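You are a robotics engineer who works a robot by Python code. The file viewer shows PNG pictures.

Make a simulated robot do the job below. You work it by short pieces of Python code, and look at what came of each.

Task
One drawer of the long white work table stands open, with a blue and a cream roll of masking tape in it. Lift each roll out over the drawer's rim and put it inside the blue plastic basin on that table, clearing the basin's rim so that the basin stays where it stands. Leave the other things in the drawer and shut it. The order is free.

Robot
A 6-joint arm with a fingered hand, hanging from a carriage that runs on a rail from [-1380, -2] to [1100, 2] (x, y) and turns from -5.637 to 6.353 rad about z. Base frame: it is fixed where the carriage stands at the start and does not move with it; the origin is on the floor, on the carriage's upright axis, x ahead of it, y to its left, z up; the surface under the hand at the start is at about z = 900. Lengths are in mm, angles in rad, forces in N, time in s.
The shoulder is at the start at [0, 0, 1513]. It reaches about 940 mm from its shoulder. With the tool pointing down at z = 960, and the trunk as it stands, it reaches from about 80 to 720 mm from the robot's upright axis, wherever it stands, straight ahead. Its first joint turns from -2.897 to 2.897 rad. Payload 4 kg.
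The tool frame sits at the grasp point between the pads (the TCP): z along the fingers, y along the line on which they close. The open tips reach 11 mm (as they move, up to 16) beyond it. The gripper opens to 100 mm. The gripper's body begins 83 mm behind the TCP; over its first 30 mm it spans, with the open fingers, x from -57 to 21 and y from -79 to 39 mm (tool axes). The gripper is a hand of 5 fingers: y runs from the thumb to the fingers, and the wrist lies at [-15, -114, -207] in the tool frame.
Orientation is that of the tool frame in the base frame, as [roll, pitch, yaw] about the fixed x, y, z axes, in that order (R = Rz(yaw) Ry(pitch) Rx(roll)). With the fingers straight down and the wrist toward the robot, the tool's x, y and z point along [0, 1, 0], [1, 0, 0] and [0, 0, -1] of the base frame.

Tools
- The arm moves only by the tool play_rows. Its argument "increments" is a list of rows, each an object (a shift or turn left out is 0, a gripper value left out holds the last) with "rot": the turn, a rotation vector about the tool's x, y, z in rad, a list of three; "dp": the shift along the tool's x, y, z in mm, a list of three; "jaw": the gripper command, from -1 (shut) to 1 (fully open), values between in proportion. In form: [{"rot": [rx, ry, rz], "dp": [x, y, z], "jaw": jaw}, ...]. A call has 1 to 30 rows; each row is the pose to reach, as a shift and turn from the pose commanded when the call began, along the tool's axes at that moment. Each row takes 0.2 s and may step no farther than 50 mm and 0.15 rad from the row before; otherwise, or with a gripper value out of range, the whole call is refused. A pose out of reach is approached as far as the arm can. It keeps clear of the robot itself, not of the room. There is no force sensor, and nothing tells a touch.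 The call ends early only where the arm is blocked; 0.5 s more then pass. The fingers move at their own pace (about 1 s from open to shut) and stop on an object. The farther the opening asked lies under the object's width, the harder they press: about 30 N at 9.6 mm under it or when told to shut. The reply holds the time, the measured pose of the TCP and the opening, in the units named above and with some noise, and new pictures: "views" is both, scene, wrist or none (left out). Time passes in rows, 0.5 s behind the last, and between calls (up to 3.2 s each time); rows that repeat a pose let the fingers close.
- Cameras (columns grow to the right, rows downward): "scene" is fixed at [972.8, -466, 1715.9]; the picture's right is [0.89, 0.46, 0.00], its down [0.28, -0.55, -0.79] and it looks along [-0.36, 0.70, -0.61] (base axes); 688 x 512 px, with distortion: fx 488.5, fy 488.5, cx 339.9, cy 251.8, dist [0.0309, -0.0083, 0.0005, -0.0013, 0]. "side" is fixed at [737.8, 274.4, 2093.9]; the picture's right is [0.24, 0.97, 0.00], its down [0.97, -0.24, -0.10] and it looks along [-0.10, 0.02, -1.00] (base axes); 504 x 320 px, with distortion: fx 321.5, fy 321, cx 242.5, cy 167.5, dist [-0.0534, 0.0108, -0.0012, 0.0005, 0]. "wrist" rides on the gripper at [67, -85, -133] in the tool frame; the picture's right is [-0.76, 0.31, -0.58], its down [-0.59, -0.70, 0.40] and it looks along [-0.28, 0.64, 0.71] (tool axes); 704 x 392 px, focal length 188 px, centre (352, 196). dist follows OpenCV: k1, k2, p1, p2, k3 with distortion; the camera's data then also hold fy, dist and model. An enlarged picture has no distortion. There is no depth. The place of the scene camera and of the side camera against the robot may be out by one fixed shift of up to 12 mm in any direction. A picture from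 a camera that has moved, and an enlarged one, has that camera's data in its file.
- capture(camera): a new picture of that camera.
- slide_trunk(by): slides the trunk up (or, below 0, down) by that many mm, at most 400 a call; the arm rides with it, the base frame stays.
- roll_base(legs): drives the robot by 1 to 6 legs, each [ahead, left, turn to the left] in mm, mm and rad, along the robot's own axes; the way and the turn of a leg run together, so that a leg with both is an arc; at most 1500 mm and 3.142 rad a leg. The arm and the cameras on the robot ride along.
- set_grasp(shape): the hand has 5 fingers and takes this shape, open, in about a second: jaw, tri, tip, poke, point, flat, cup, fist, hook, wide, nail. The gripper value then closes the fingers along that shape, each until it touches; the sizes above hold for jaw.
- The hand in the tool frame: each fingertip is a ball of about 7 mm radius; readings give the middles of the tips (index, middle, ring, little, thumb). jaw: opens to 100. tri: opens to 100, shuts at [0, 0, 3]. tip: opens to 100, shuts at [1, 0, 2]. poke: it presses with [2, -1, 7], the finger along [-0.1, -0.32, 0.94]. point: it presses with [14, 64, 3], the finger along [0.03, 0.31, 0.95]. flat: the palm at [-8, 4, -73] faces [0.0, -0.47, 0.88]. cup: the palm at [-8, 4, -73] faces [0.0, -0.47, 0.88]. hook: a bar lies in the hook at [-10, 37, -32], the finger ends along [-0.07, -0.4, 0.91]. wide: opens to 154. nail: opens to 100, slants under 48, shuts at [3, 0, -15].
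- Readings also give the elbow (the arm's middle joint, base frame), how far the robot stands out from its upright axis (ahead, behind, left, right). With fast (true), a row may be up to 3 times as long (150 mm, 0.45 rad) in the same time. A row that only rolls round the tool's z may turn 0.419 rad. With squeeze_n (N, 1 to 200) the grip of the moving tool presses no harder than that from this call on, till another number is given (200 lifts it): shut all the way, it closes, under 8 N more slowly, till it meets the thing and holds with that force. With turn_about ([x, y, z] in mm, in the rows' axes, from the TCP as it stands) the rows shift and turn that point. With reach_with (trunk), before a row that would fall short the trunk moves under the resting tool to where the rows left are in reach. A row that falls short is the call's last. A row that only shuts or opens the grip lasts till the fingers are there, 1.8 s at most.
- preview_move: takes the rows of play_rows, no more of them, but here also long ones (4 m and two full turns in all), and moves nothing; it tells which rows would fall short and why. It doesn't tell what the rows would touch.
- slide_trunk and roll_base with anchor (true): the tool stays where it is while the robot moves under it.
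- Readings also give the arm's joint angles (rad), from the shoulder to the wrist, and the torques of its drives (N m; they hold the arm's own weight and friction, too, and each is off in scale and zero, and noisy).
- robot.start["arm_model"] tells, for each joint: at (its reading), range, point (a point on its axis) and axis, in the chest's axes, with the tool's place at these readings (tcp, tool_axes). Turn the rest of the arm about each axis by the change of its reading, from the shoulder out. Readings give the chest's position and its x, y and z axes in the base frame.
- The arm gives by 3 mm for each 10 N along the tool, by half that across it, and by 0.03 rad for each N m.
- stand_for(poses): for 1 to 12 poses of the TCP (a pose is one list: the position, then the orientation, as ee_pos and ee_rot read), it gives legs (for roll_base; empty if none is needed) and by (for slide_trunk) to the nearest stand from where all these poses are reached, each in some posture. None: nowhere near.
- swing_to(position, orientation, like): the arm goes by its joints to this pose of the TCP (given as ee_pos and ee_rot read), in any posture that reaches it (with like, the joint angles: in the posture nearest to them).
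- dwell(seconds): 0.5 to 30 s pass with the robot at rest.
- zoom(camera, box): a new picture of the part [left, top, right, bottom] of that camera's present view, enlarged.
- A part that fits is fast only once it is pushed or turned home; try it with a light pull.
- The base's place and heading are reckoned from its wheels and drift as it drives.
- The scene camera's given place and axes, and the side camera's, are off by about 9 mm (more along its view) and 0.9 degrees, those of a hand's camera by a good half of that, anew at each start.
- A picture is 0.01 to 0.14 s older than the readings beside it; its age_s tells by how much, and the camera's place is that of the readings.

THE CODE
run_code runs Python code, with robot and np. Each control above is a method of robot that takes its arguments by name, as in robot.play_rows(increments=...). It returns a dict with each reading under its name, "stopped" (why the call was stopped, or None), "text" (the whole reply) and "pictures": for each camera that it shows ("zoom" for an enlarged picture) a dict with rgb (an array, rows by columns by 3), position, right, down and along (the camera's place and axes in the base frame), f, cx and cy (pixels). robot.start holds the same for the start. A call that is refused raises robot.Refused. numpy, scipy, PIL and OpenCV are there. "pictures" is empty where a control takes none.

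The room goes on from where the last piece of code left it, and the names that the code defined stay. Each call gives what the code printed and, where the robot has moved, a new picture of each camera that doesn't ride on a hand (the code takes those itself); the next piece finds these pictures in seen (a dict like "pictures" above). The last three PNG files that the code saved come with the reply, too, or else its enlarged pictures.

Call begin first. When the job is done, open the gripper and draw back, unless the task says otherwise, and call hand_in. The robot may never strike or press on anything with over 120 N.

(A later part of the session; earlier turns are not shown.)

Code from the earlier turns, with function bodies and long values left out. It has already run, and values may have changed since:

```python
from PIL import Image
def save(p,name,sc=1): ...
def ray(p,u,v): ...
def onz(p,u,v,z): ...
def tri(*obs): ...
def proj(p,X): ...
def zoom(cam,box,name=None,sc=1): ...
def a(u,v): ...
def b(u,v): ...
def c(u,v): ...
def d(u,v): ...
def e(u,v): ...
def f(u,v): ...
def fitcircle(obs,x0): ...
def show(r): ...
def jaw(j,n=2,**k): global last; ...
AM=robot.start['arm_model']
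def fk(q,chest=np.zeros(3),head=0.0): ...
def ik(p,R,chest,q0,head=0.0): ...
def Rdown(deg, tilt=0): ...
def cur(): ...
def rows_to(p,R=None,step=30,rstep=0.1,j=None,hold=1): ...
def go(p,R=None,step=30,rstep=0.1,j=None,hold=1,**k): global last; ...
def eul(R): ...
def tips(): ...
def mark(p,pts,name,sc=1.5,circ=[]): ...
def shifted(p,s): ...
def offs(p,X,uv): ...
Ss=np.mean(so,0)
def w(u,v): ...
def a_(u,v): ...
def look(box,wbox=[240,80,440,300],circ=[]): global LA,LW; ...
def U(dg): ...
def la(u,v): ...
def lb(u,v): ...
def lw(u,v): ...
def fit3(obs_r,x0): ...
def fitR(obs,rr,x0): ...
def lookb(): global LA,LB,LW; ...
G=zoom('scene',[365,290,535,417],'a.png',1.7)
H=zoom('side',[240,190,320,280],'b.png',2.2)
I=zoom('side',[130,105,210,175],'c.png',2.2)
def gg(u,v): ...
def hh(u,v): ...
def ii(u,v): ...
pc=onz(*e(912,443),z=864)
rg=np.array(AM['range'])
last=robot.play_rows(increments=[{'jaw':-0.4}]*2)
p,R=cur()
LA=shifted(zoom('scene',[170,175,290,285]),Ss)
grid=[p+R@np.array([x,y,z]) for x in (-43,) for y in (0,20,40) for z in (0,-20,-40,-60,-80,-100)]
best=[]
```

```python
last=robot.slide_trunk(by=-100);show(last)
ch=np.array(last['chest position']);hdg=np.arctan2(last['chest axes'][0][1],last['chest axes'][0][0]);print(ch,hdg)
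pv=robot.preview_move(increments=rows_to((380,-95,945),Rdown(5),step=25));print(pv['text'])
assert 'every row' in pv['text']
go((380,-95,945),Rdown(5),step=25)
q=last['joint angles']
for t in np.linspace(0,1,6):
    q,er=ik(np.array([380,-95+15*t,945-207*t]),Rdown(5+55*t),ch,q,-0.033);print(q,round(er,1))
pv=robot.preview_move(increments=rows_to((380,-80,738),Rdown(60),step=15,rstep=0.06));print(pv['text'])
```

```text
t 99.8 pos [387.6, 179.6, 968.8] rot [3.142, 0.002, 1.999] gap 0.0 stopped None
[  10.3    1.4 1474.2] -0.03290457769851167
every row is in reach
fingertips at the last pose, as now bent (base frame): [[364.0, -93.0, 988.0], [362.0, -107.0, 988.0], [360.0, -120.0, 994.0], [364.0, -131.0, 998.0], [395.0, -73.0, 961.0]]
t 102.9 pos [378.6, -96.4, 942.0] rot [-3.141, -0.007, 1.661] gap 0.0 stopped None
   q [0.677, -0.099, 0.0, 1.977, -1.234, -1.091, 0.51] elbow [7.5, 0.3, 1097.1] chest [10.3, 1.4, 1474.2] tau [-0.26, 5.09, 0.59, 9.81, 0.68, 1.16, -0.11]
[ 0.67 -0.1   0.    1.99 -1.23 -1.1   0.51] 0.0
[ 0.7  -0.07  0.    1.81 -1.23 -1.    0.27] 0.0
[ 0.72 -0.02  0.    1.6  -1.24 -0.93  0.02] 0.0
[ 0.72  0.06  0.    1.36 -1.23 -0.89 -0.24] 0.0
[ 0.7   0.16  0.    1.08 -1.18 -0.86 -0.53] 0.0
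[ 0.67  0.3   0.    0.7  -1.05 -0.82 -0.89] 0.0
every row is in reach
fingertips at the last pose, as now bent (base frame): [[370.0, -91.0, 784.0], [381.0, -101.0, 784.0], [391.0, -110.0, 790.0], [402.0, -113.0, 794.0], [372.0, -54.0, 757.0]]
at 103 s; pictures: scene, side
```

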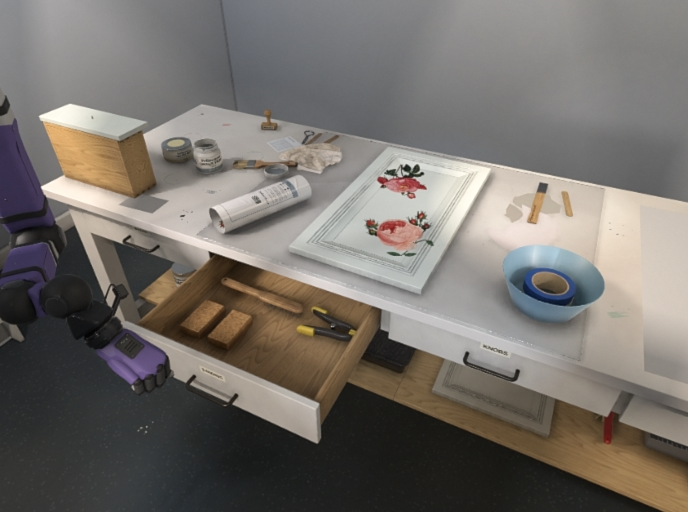

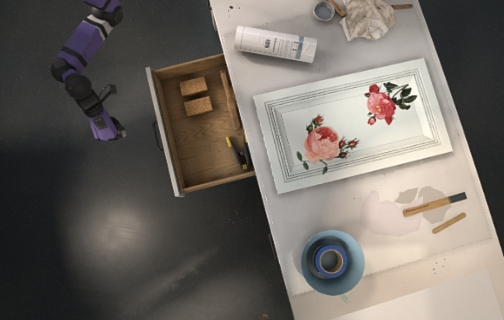

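```python
go((380,-80,738),Rdown(60),step=15,rstep=0.06)
go((380,-55,738),Rdown(60),step=10)
LA=shifted(zoom('scene',[130,330,280,450]),Ss);mark(LA,[cur()[0],(385,4,788)],'a.png',1.6)
LB=zoom('side',[100,95,200,175],'b.png',2)
LW=zoom('wrist',[150,40,520,340]);mark(LW,[(329,4,788),(385,4,788),(440,4,788)],'w.png',2)
```

```text
t 106.7 pos [382.1, -82.1, 740.5] rot [3.141, 0.002, 2.613] gap 0.0 stopped None
   q [0.668, 0.298, 0.0, 0.723, -1.063, -0.824, -0.862] elbow [122.0, -94.1, 1132.2] chest [10.4, 1.4, 1474.2] tau [0.82, 8.86, 1.08, 6.89, -1.07, 0.95, -0.02]
t 107.9 pos [379.0, -51.1, 736.4] rot [3.14, 0.002, 2.619] gap 0.0 stopped None
   q [0.611, 0.241, 0.0, 0.801, -1.052, -0.813, -0.819] elbow [110.6, -73.6, 1122.4] chest [10.4, 1.4, 1474.2] tau [0.85, 9.73, 0.8, 5.69, -1.11, 0.95, -0.05]
at 108 s; pictures: scene, side, a.png, b.png, w.png
```

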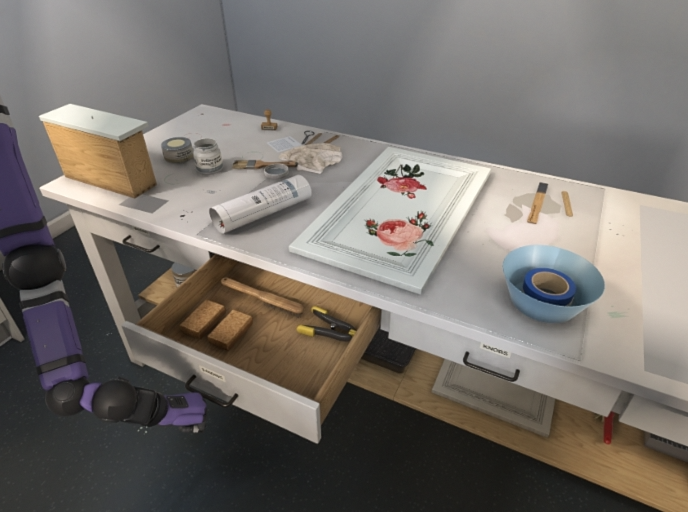

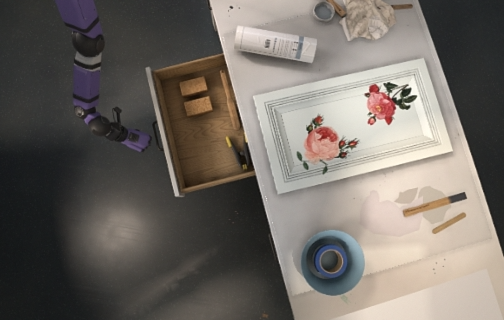

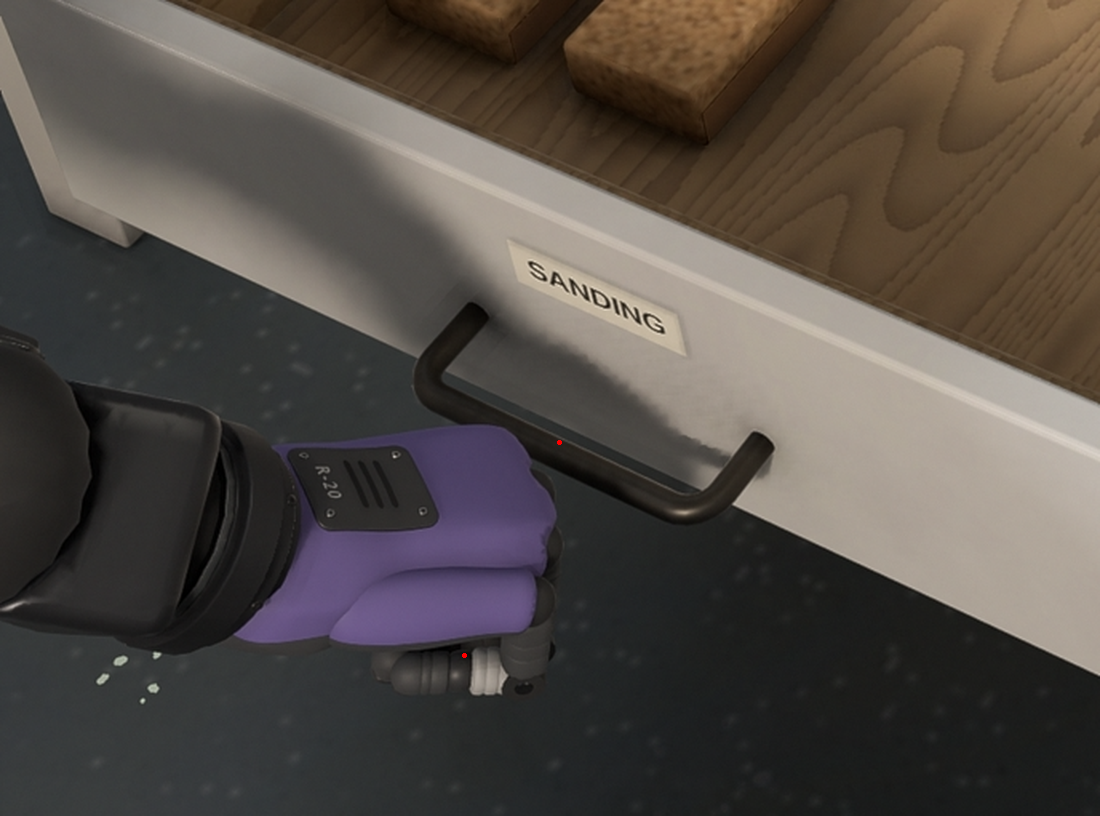

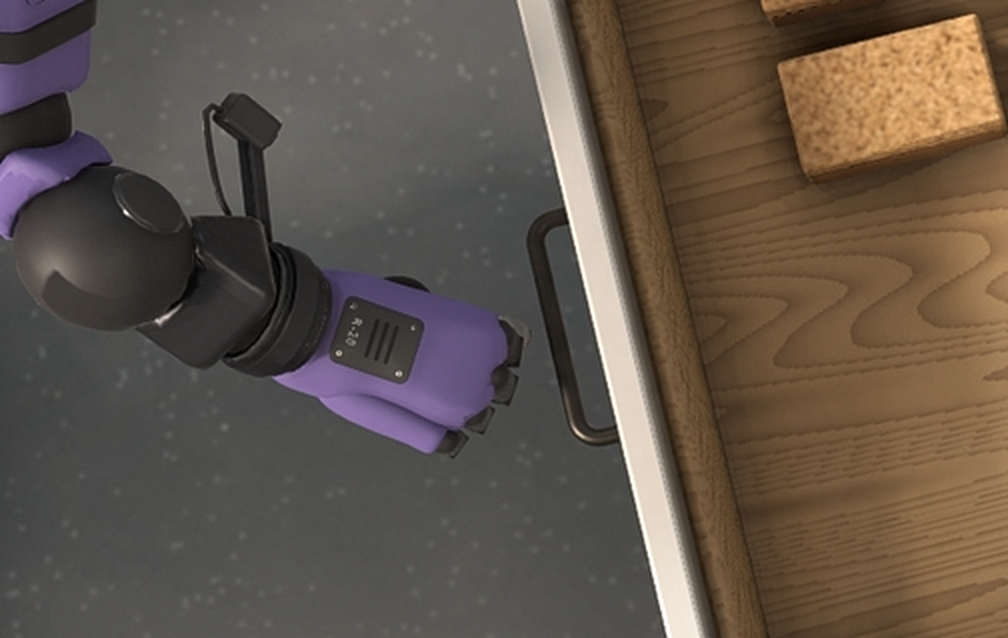

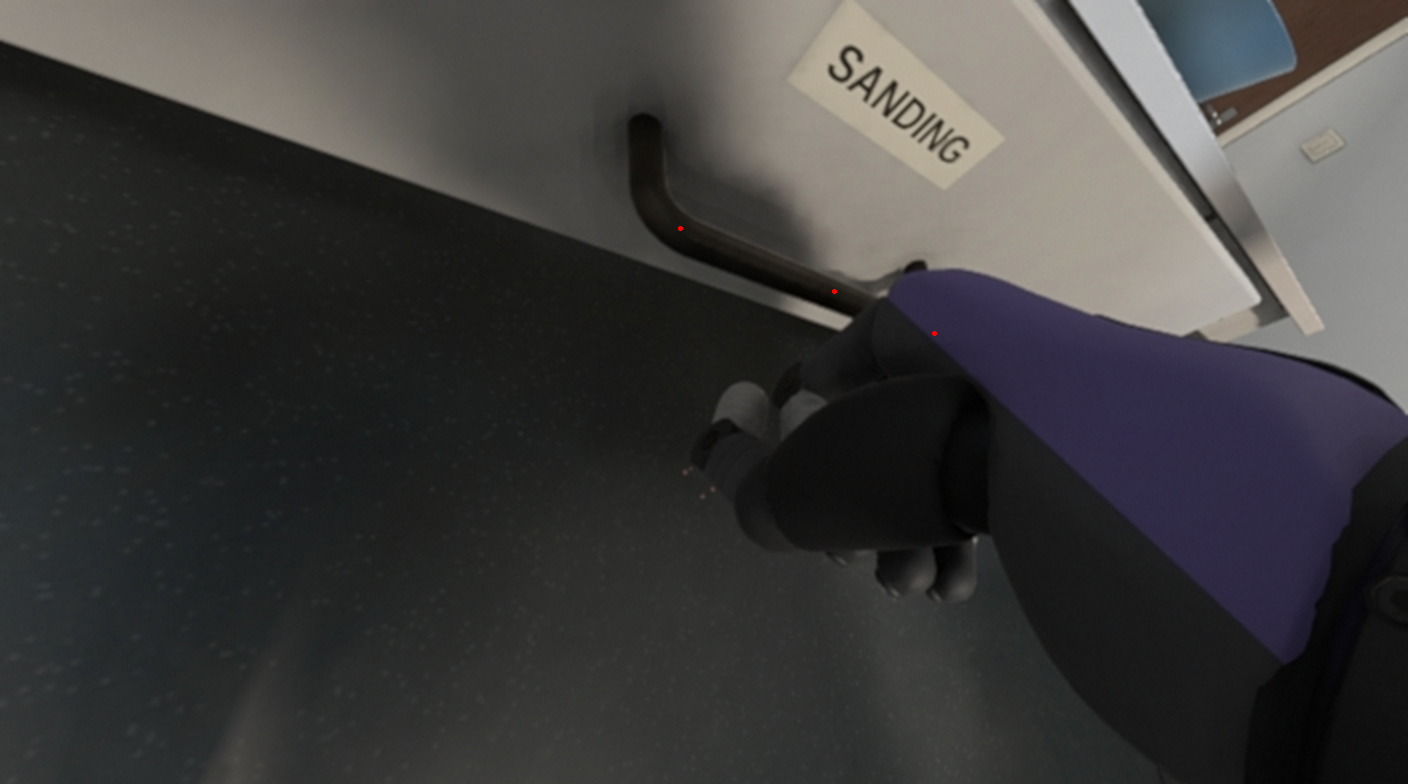

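```python
go((380,-30,736),Rdown(60),step=4,hold=0)
go((380,50,736),Rdown(60),step=8,hold=1);print(last['fingertips'])
LA=zoom('scene',[130,270,370,450],'a.png',1.6)
LB=zoom('side',[130,60,270,205],'b.png',2)
LW=zoom('wrist',[150,40,520,340]);mark(LW,[],'w.png',2)
```

```text
t 109.5 pos [379.7, -34.7, 737.2] rot [-3.139, -0.003, 2.618] gap 0.0 stopped None
   q [0.562, 0.215, 0.0, 0.845, -1.04, -0.805, -0.775] elbow [107.6, -64.5, 1120.4] chest [10.4, 1.0, 1474.3] tau [-1.48, 8.1, 0.63, 5.51, -1.66, 0.97, -0.04]
t 112.2 pos [377.7, 53.7, 734.4] rot [-3.141, -0.003, 2.616] gap 0.0 stopped None
   q [0.318, 0.103, 0.0, 1.004, -0.922, -0.737, -0.632] elbow [80.1, -24.7, 1107.3] chest [10.5, 1.0, 1474.2] tau [-1.43, 5.94, 1.29, 5.34, -1.38, 1.06, -0.06]
[[4.1, -16.3, -45.0], [-9.9, -18.8, -44.5], [-22.9, -21.9, -51.2], [-33.7, -19.7, -55.6], [21.9, 17.8, -17.6]]
at 112 s; pictures: scene, side, a.png, b.png, w.png
```

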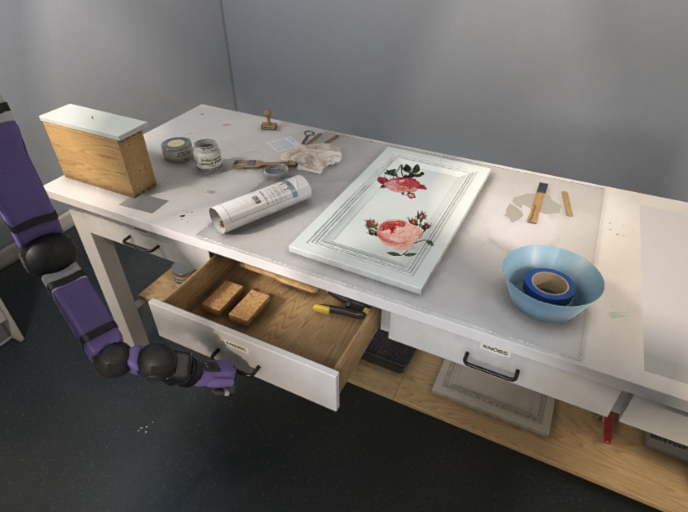

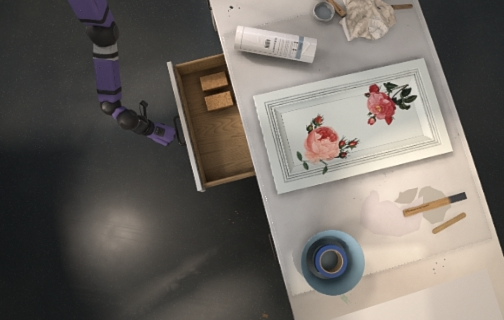

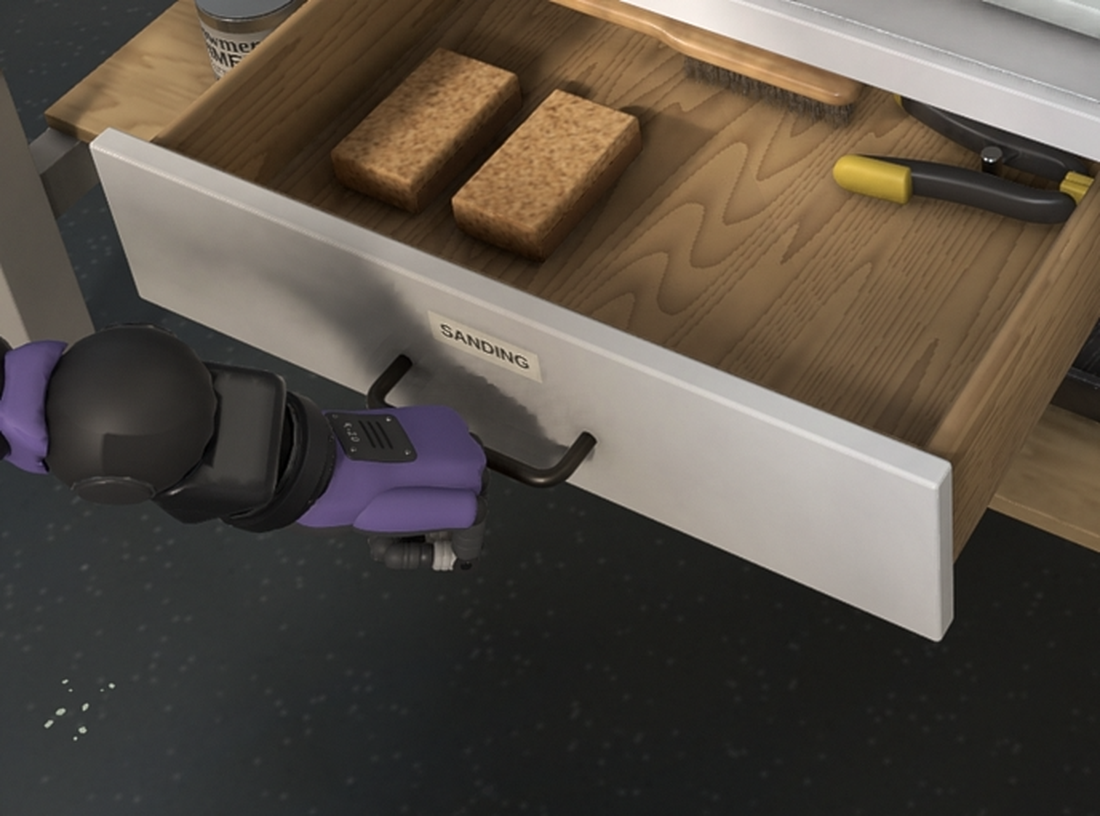

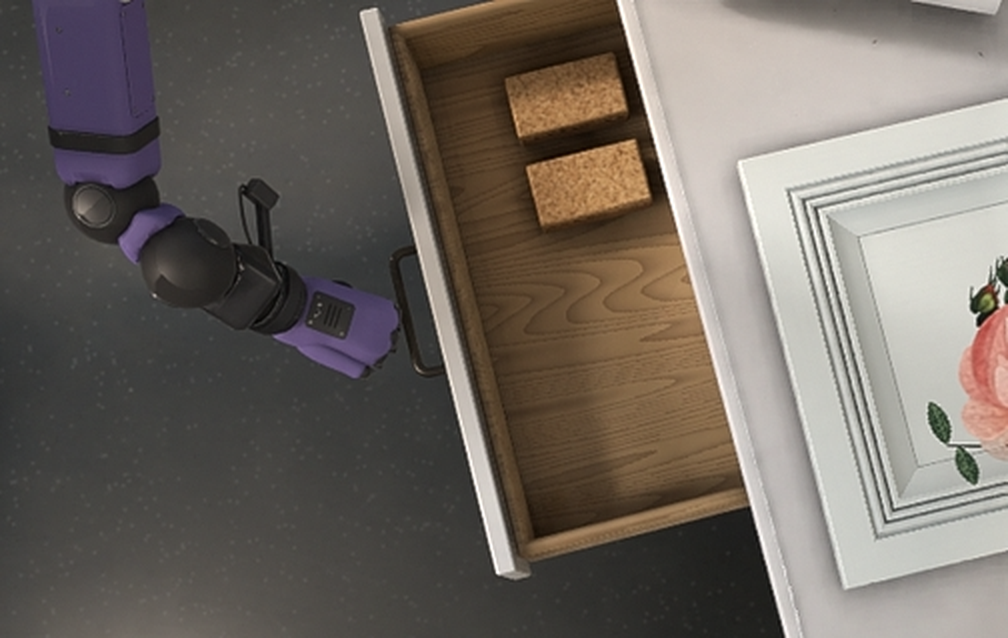

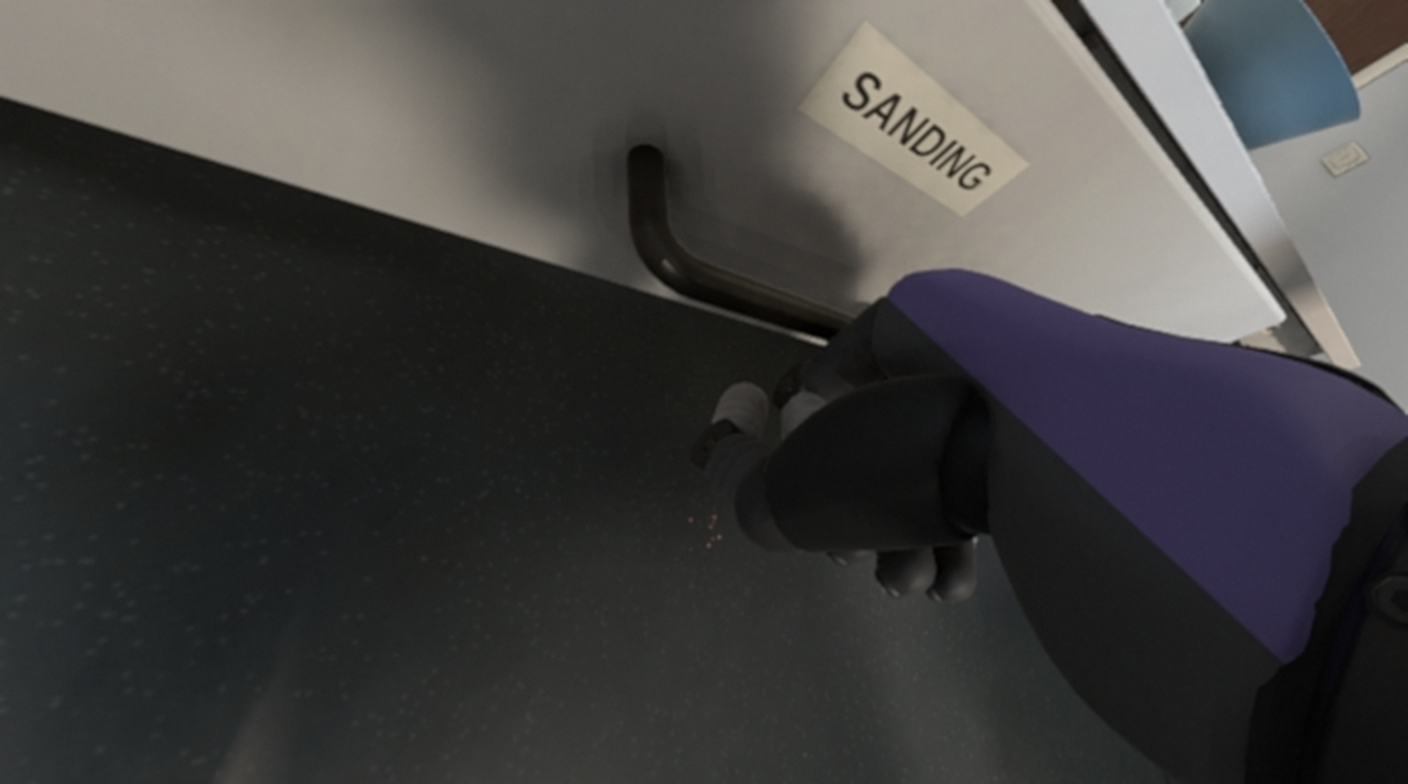

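```python
print('foot now',onz(LA,586/1.6-.5,440/1.6-.5,790),'corner',onz(LA,938/1.6-.5,638/1.6-.5,740))
go((380,285,736),Rdown(60),step=10,hold=1);print(last['fingertips'])
LA=zoom('scene',[240,255,420,390],'a.png',1.7)
LB=zoom('side',[170,60,290,205],'b.png',2)
LW=zoom('wrist',[150,0,560,300]);mark(LW,[],'w.png',2)
```

```text
foot now [460.2  111.41 790.  ] corner [662.26 119.7  740.  ]
t 117.4 pos [379.5, 282.2, 736.1] rot [-3.139, -0.001, 2.62] gap 0.0 stopped None
   q [-0.44, 0.162, 0.0, 0.965, -0.436, -0.545, -0.302] elbow [97.5, 39.9, 1116.0] chest [10.3, 1.2, 1474.2] tau [-0.23, 9.69, 0.58, 9.24, -0.58, 1.35, -0.03]
[[4.3, -17.2, -46.1], [-9.9, -18.8, -44.5], [-22.9, -21.9, -51.2], [-33.7, -19.7, -55.6], [20.5, 16.7, -16.6]]
at 117 s; pictures: scene, side, a.png, b.png, w.png
```

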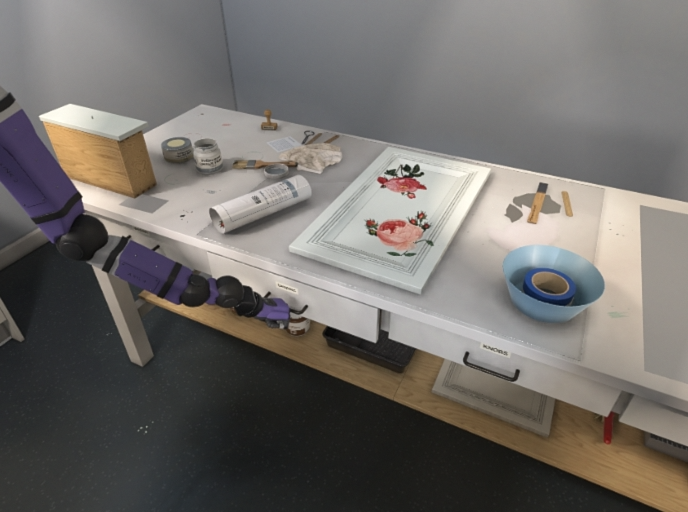

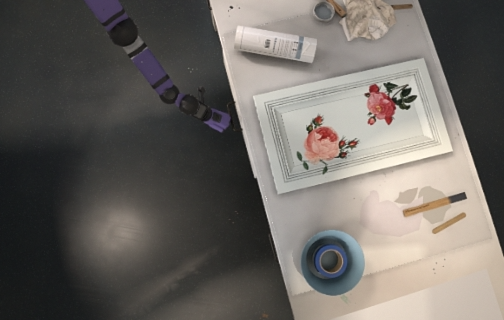

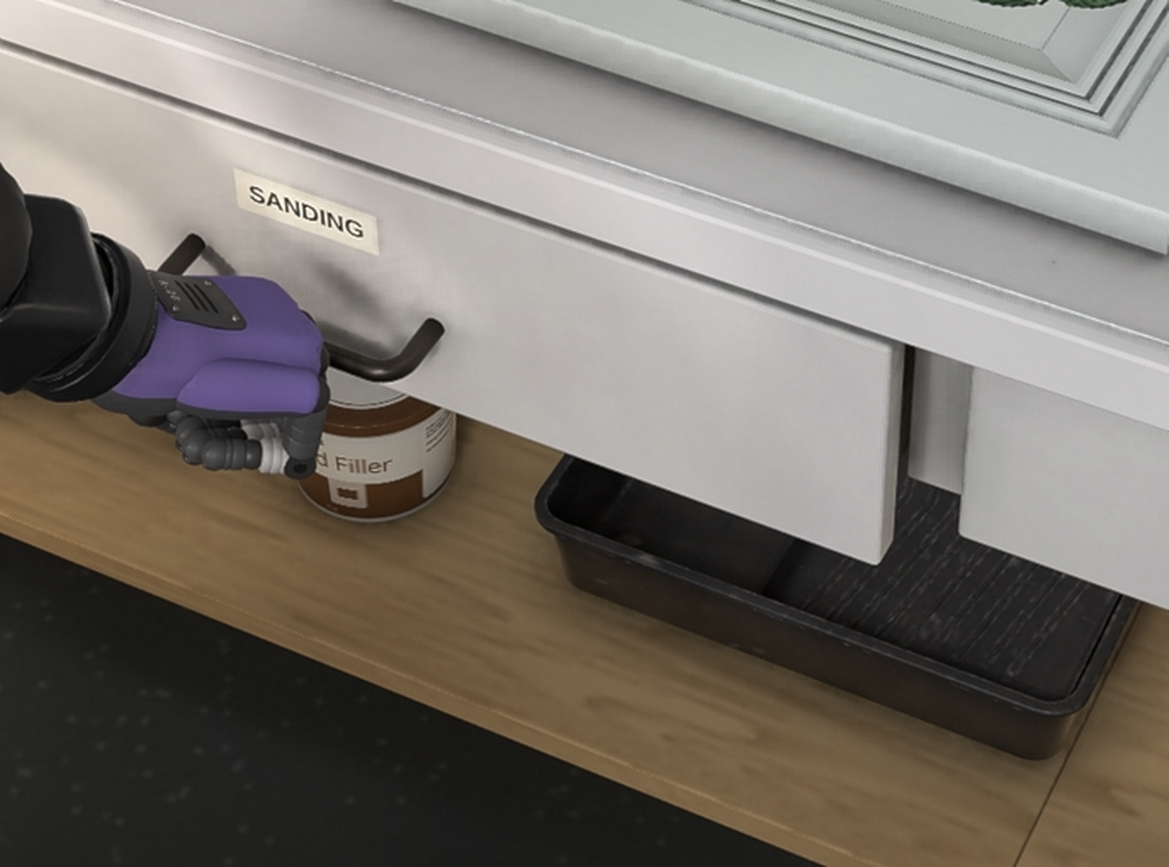

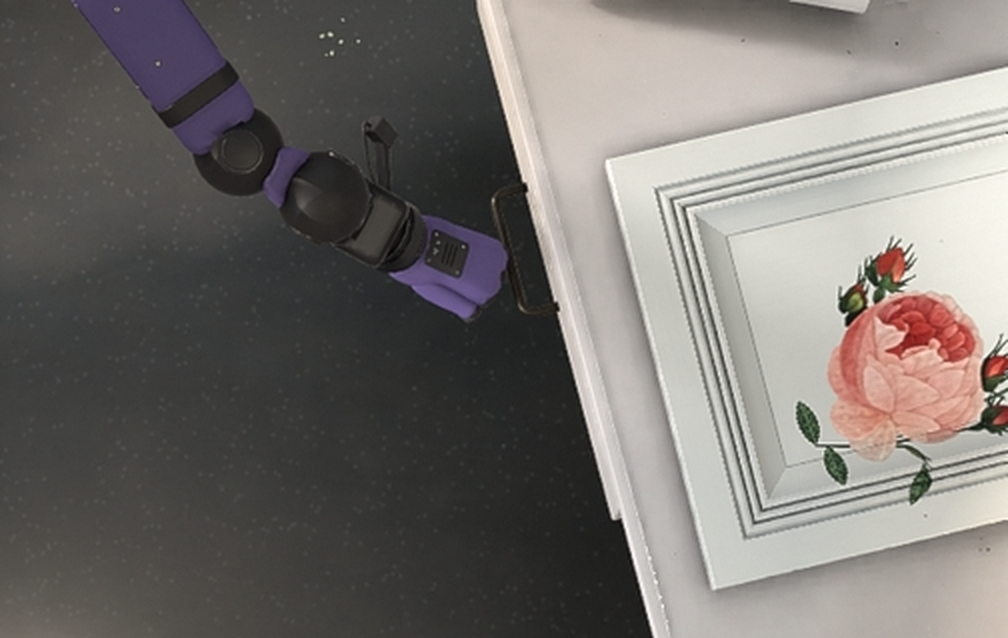

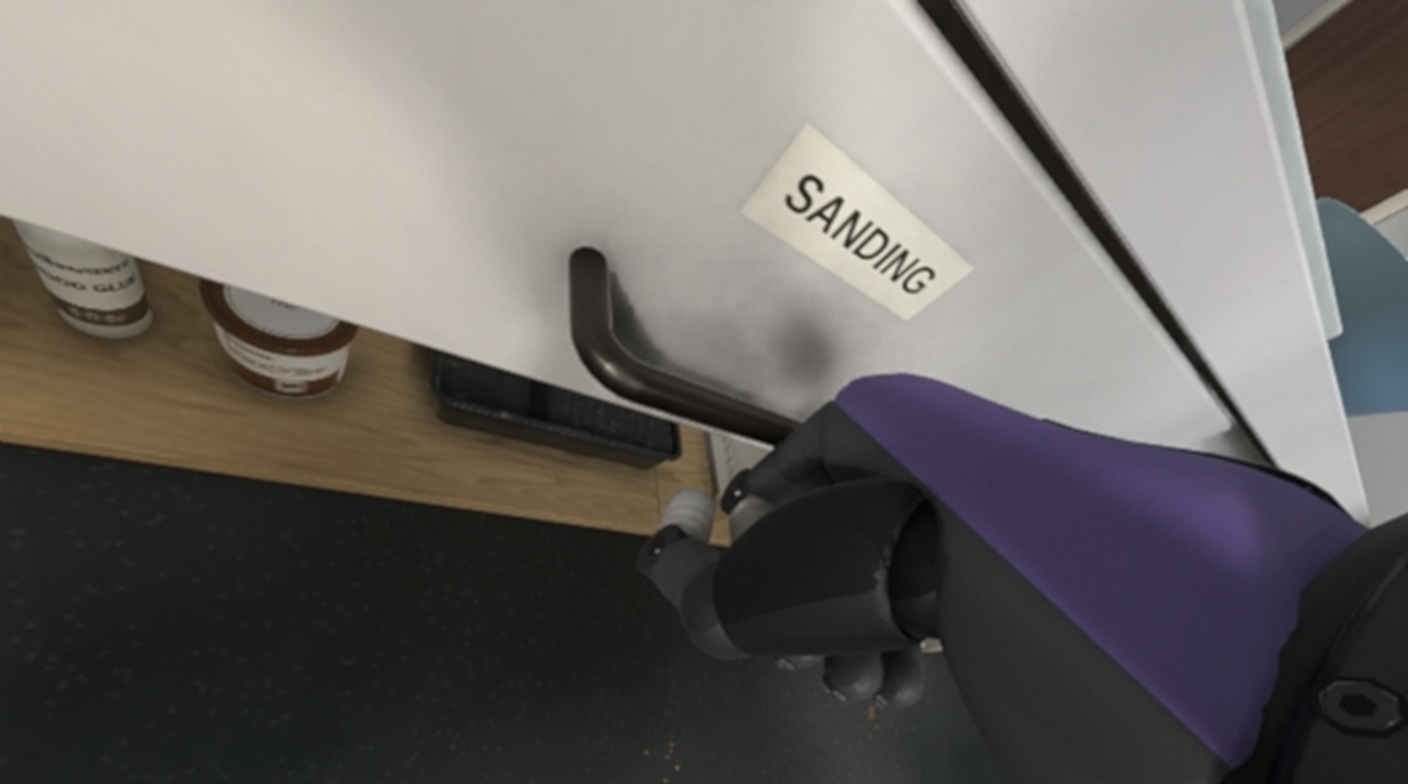

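```python
o1=onz(LA,878/1.7-.5,563/1.7-.5,740);o2=onz(LA,960/1.7-.5,534/1.7-.5,740);print(o1,o2,o2[1]-o1[1])
rem=o2[1]-o1[1]
p,_=cur()
go((380,p[1]+rem-5,736),Rdown(60),step=3,hold=2);print(last['fingertips'])
LA=zoom('scene',[350,295,430,355],'a.png',1.7)
```

```text
[661.4  348.27 740.  ] [685.14 378.08 740.  ] 29.80974986884212
t 119.8 pos [381.1, 308.9, 734.4] rot [3.139, 0.003, 2.619] gap 0.0 stopped None
   q [-0.511, 0.197, 0.0, 0.918, -0.38, -0.511, -0.279] elbow [106.9, 54.9, 1116.0] chest [10.4, 0.9, 1474.2] tau [-1.28, 10.66, 0.07, 9.9, -1.37, 1.78, 0.06]
[[4.7, -16.2, -46.0], [-9.9, -18.8, -44.5], [-22.9, -21.9, -51.2], [-33.7, -19.7, -55.6], [20.5, 16.7, -16.6]]
at 120 s; pictures: scene, side, a.png
```

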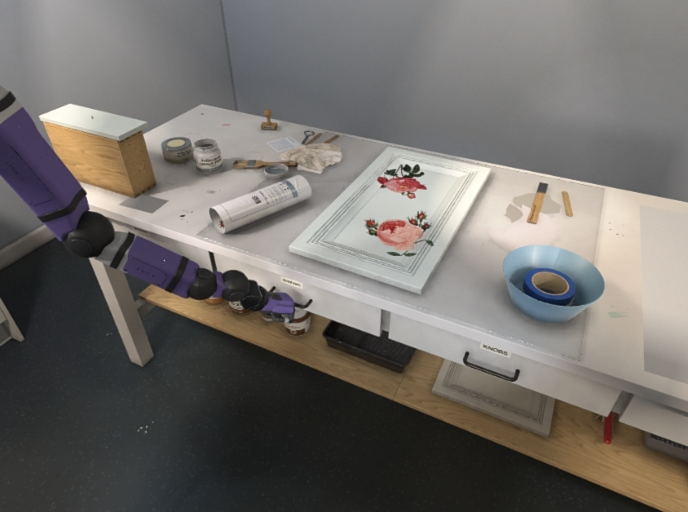

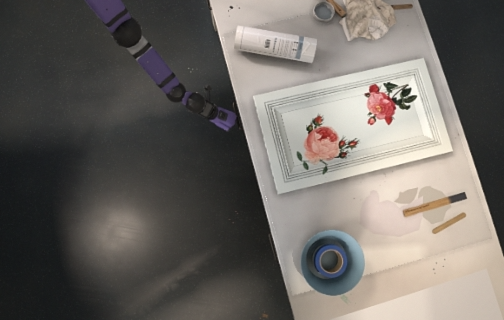

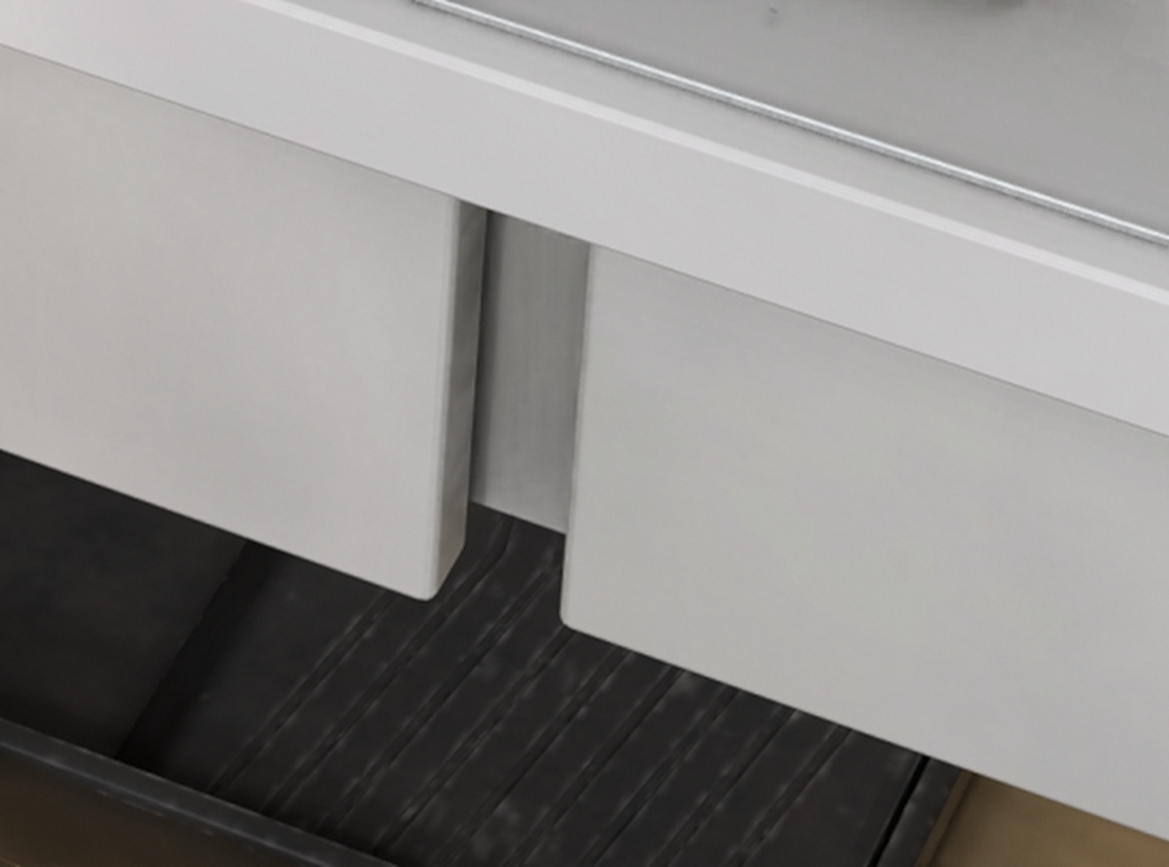

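```python
def edge_y(P,us,v0,v1):
    im=P['rgb'].astype(float).mean(2);ys=[]
    for u in us:
        col=im[v0:v1,u-1:u+2].mean(1);gr=col[:-2]-col[2:];k=int(np.argmax(gr));
        kk=np.arange(max(k-2,0),min(k+3,len(gr)));wt=np.clip(gr[kk],0,None);v=v0+1+(kk*wt).sum()/wt.sum()
        ys.append(onz(P,u,v,740))
    return np.array(ys)
def gapnow():
    global LA
    LA=zoom('scene',[350,295,430,355],'a.png',1.7)
    o=edge_y(LA,[60,120,180,220],230,400);n=edge_y(LA,[360,400,450,500],340,470)
    print('own',o[:,1],'nb',n[:,1],'gap',round(n[:,1].mean()-o[:,1].mean(),1));return n[:,1].mean()-o[:,1].mean()
gp=gapnow()
_,R=cur()
dp=R.T@np.array([0,min(gp,7)+1.0,0])
last=robot.play_rows(increments=[{'dp':(dp*t).tolist()} for t in (.25,.5,.75,1,1,1)]);show(last);print(last['joint torques'],last['fingertips'])
gapnow()
```

```text
own [370.3  370.63 370.95 371.17] nb [377.7  377.94 378.15 378.44] gap 7.3
t 121.1 pos [382.4, 314.1, 735.1] rot [3.137, 0.004, 2.616] gap 0.0 stopped None
[-0.77, 11.12, 0.92, 10.87, -1.37, 2.15, 0.21] [[4.2, -16.8, -46.4], [-9.9, -18.8, -44.5], [-22.9, -21.9, -51.2], [-33.7, -19.7, -55.6], [21.3, 15.7, -17.0]]
own [376.1  376.44 376.77 376.98] nb [377.7  377.94 378.16 378.44] gap 1.5
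at 121 s; pictures: scene, side, a.png
```

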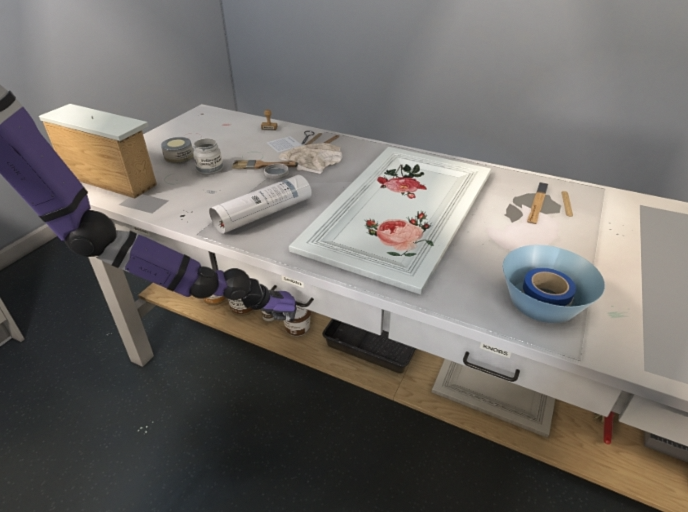

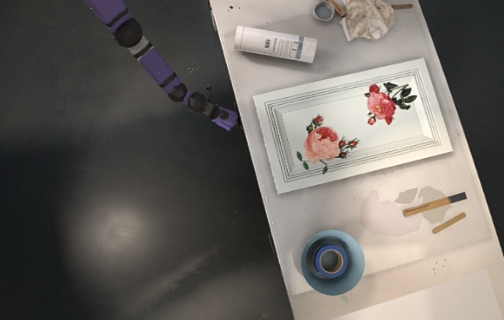

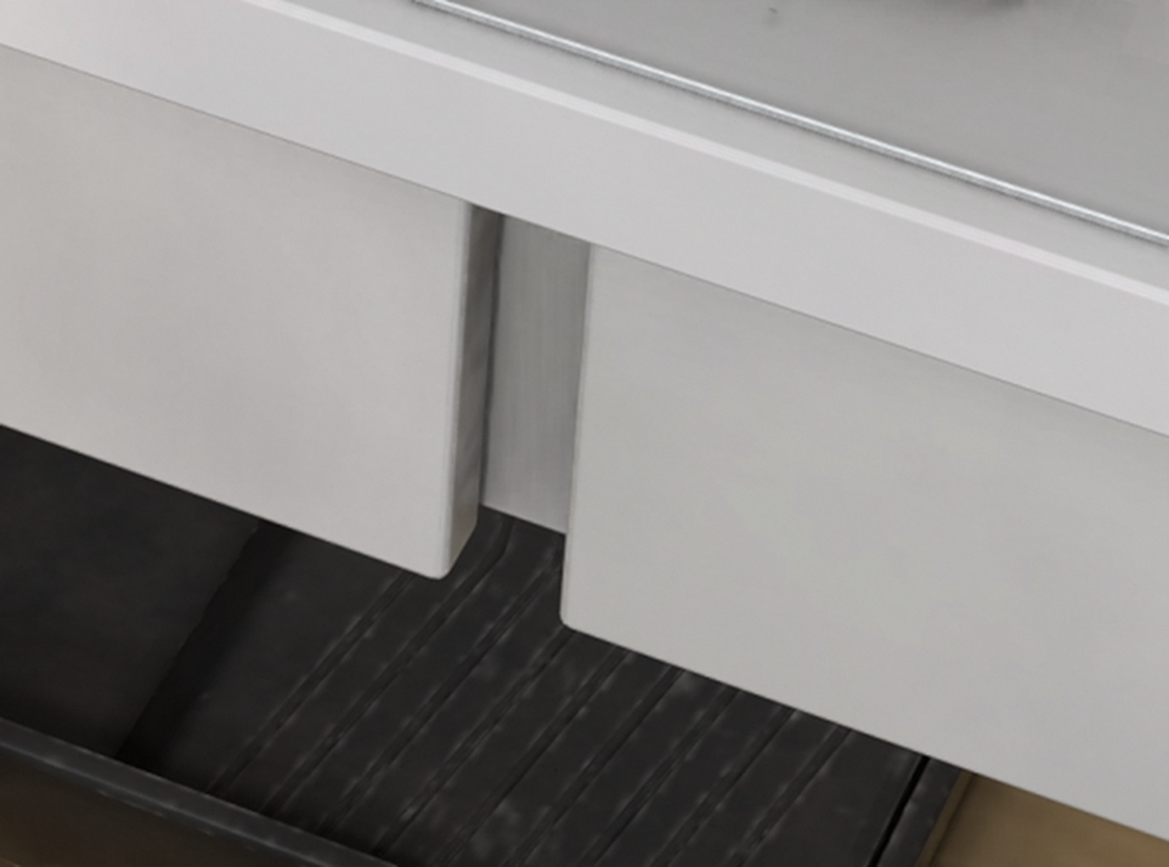

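```python
go((381,290,736),Rdown(60),step=8,hold=0)
go((380,120,760),Rdown(45),step=25,hold=0)
go((380,60,980),Rdown(15),step=25,hold=1)
last=robot.set_grasp(shape='jaw');last=robot.play_rows(increments=[{'jaw':1}]*2);show(last)
last=robot.dwell(seconds=2)
gapnow()
lookb()
P=zoom('scene',[20,80,460,410],'w.png',1.6)
P=zoom('scene',[350,295,430,355]); 
```

```text
t 122.4 pos [382.0, 292.0, 737.1] rot [-3.139, -0.002, 2.62] gap 0.0 stopped None
   q [-0.466, 0.168, 0.0, 0.97, -0.417, -0.546, -0.288] elbow [100.3, 44.5, 1113.6] chest [9.6, -0.4, 1473.7] tau [0.56, 9.14, 0.04, 8.52, -0.44, 1.14, -0.08]
t 124.9 pos [381.0, 121.2, 759.7] rot [3.14, 0.006, 2.364] gap 0.0 stopped None
   q [0.021, -0.07, 0.0, 1.319, -0.618, -0.681, -0.312] elbow [23.4, 2.6, 1099.6] chest [9.7, -0.5, 1473.7] tau [0.56, 6.23, 1.16, 9.03, -0.55, 1.35, -0.04]
t 127.4 pos [381.3, 58.0, 980.8] rot [-3.136, 0.0, 1.828] gap 0.0 stopped None
   q [0.173, -0.155, 0.0, 2.159, -1.059, -1.26, 0.66] elbow [-8.6, 7.3, 1104.0] chest [9.5, -0.5, 1473.7] tau [-0.1, 5.0, 0.19, 8.89, 0.47, 0.97, 0.05]
t 128.8 pos [381.7, 58.2, 979.8] rot [-3.136, 0.0, 1.829] gap 100.1 stopped None
own [376.1  376.44 376.76 376.99] nb [377.7  377.94 378.16 378.44] gap 1.5
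at 131 s; pictures: scene, side, a.png, b.png, w.png
```

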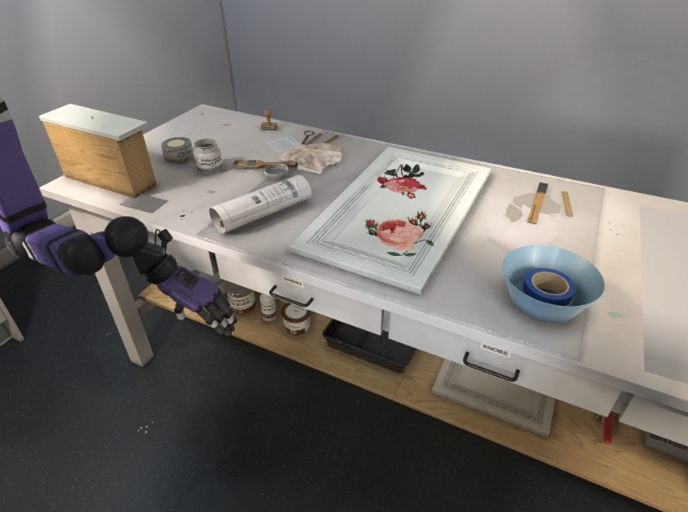

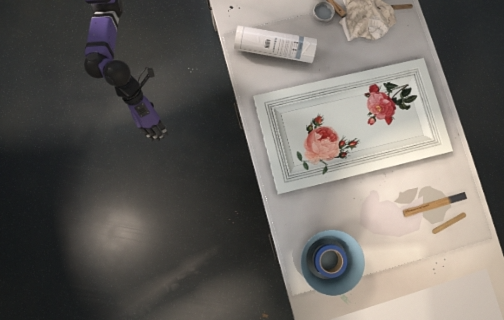

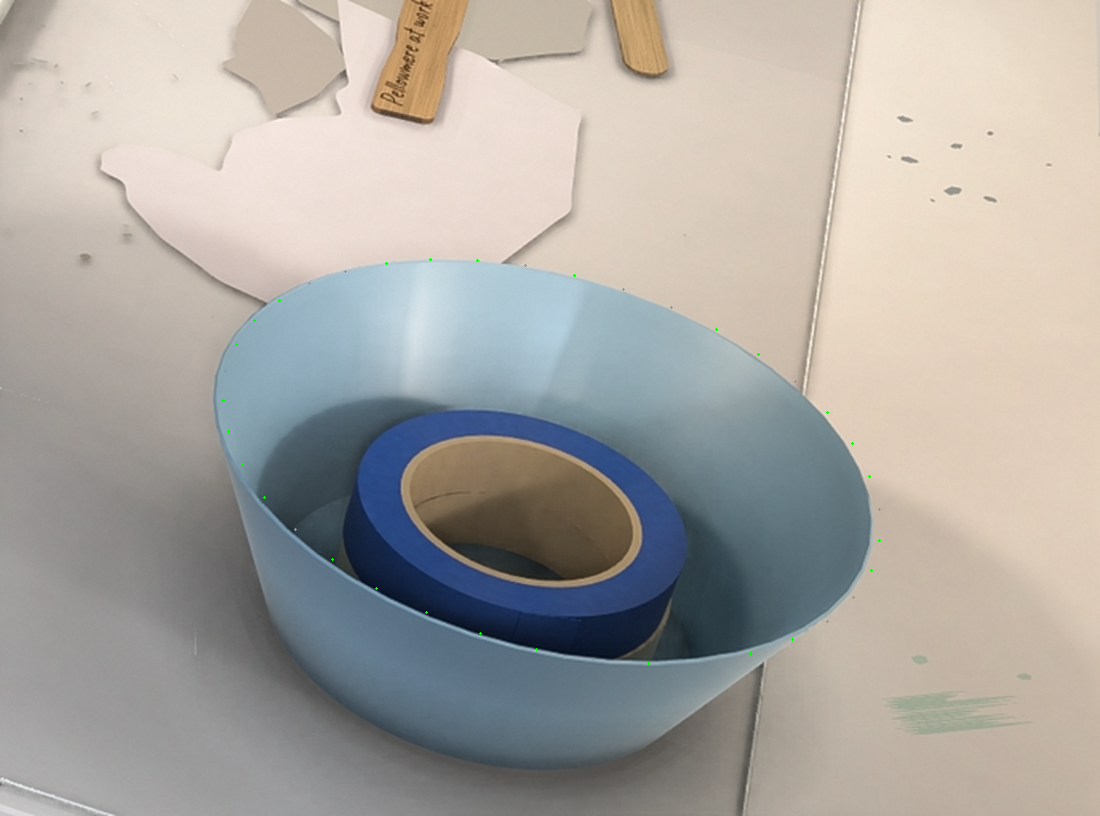

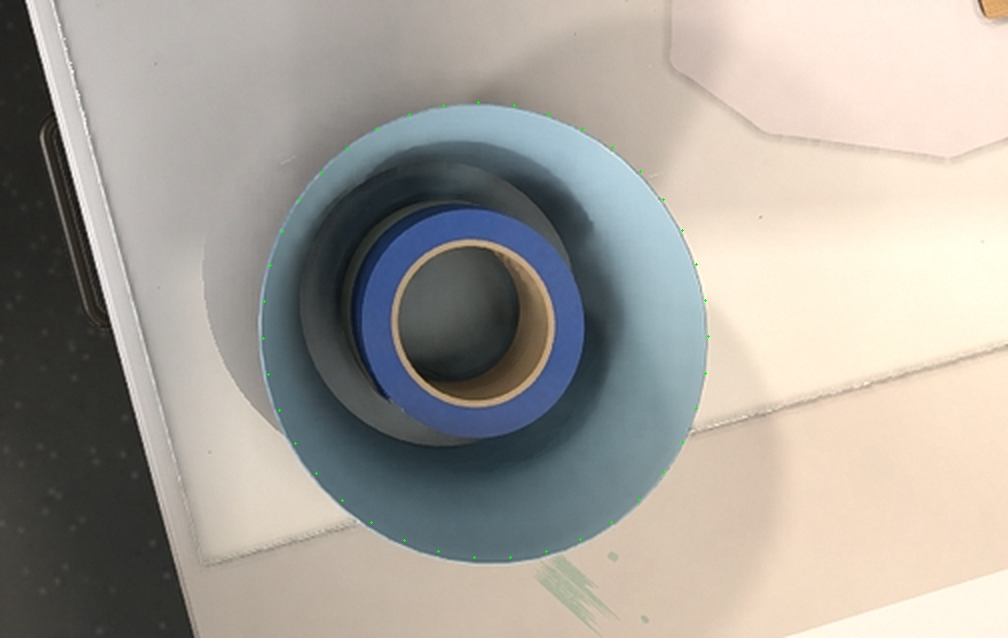

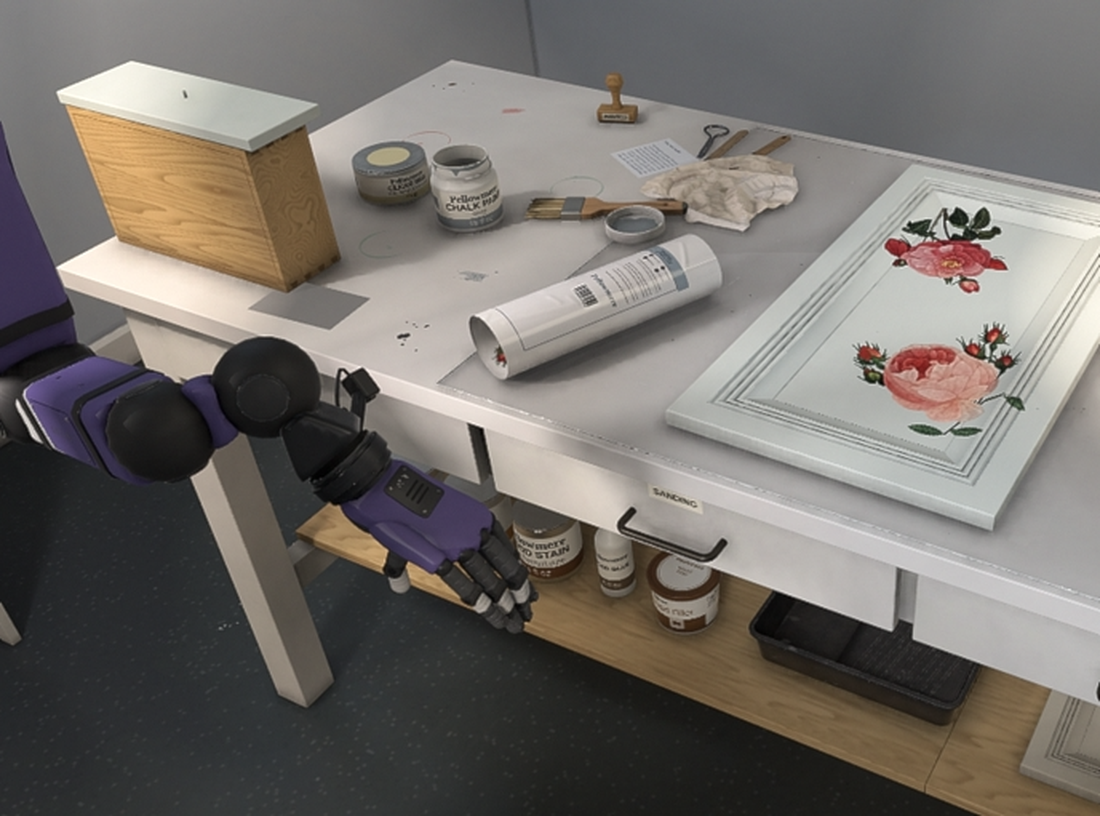

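```python
s0=robot.start['pictures']['scene']['rgb'];s1=robot.capture(camera='scene')['pictures']['scene']['rgb']
crop=lambda im:im[90:340,30:640]
df=np.clip(np.abs(crop(s0).astype(int)-crop(s1).astype(int))*3,0,255).astype(np.uint8)
Image.fromarray(np.vstack([crop(s0),crop(s1),df])).resize((1220,1500),Image.LANCZOS).save('diff.png')
```

```text
at 131 s; pictures: diff.png
```

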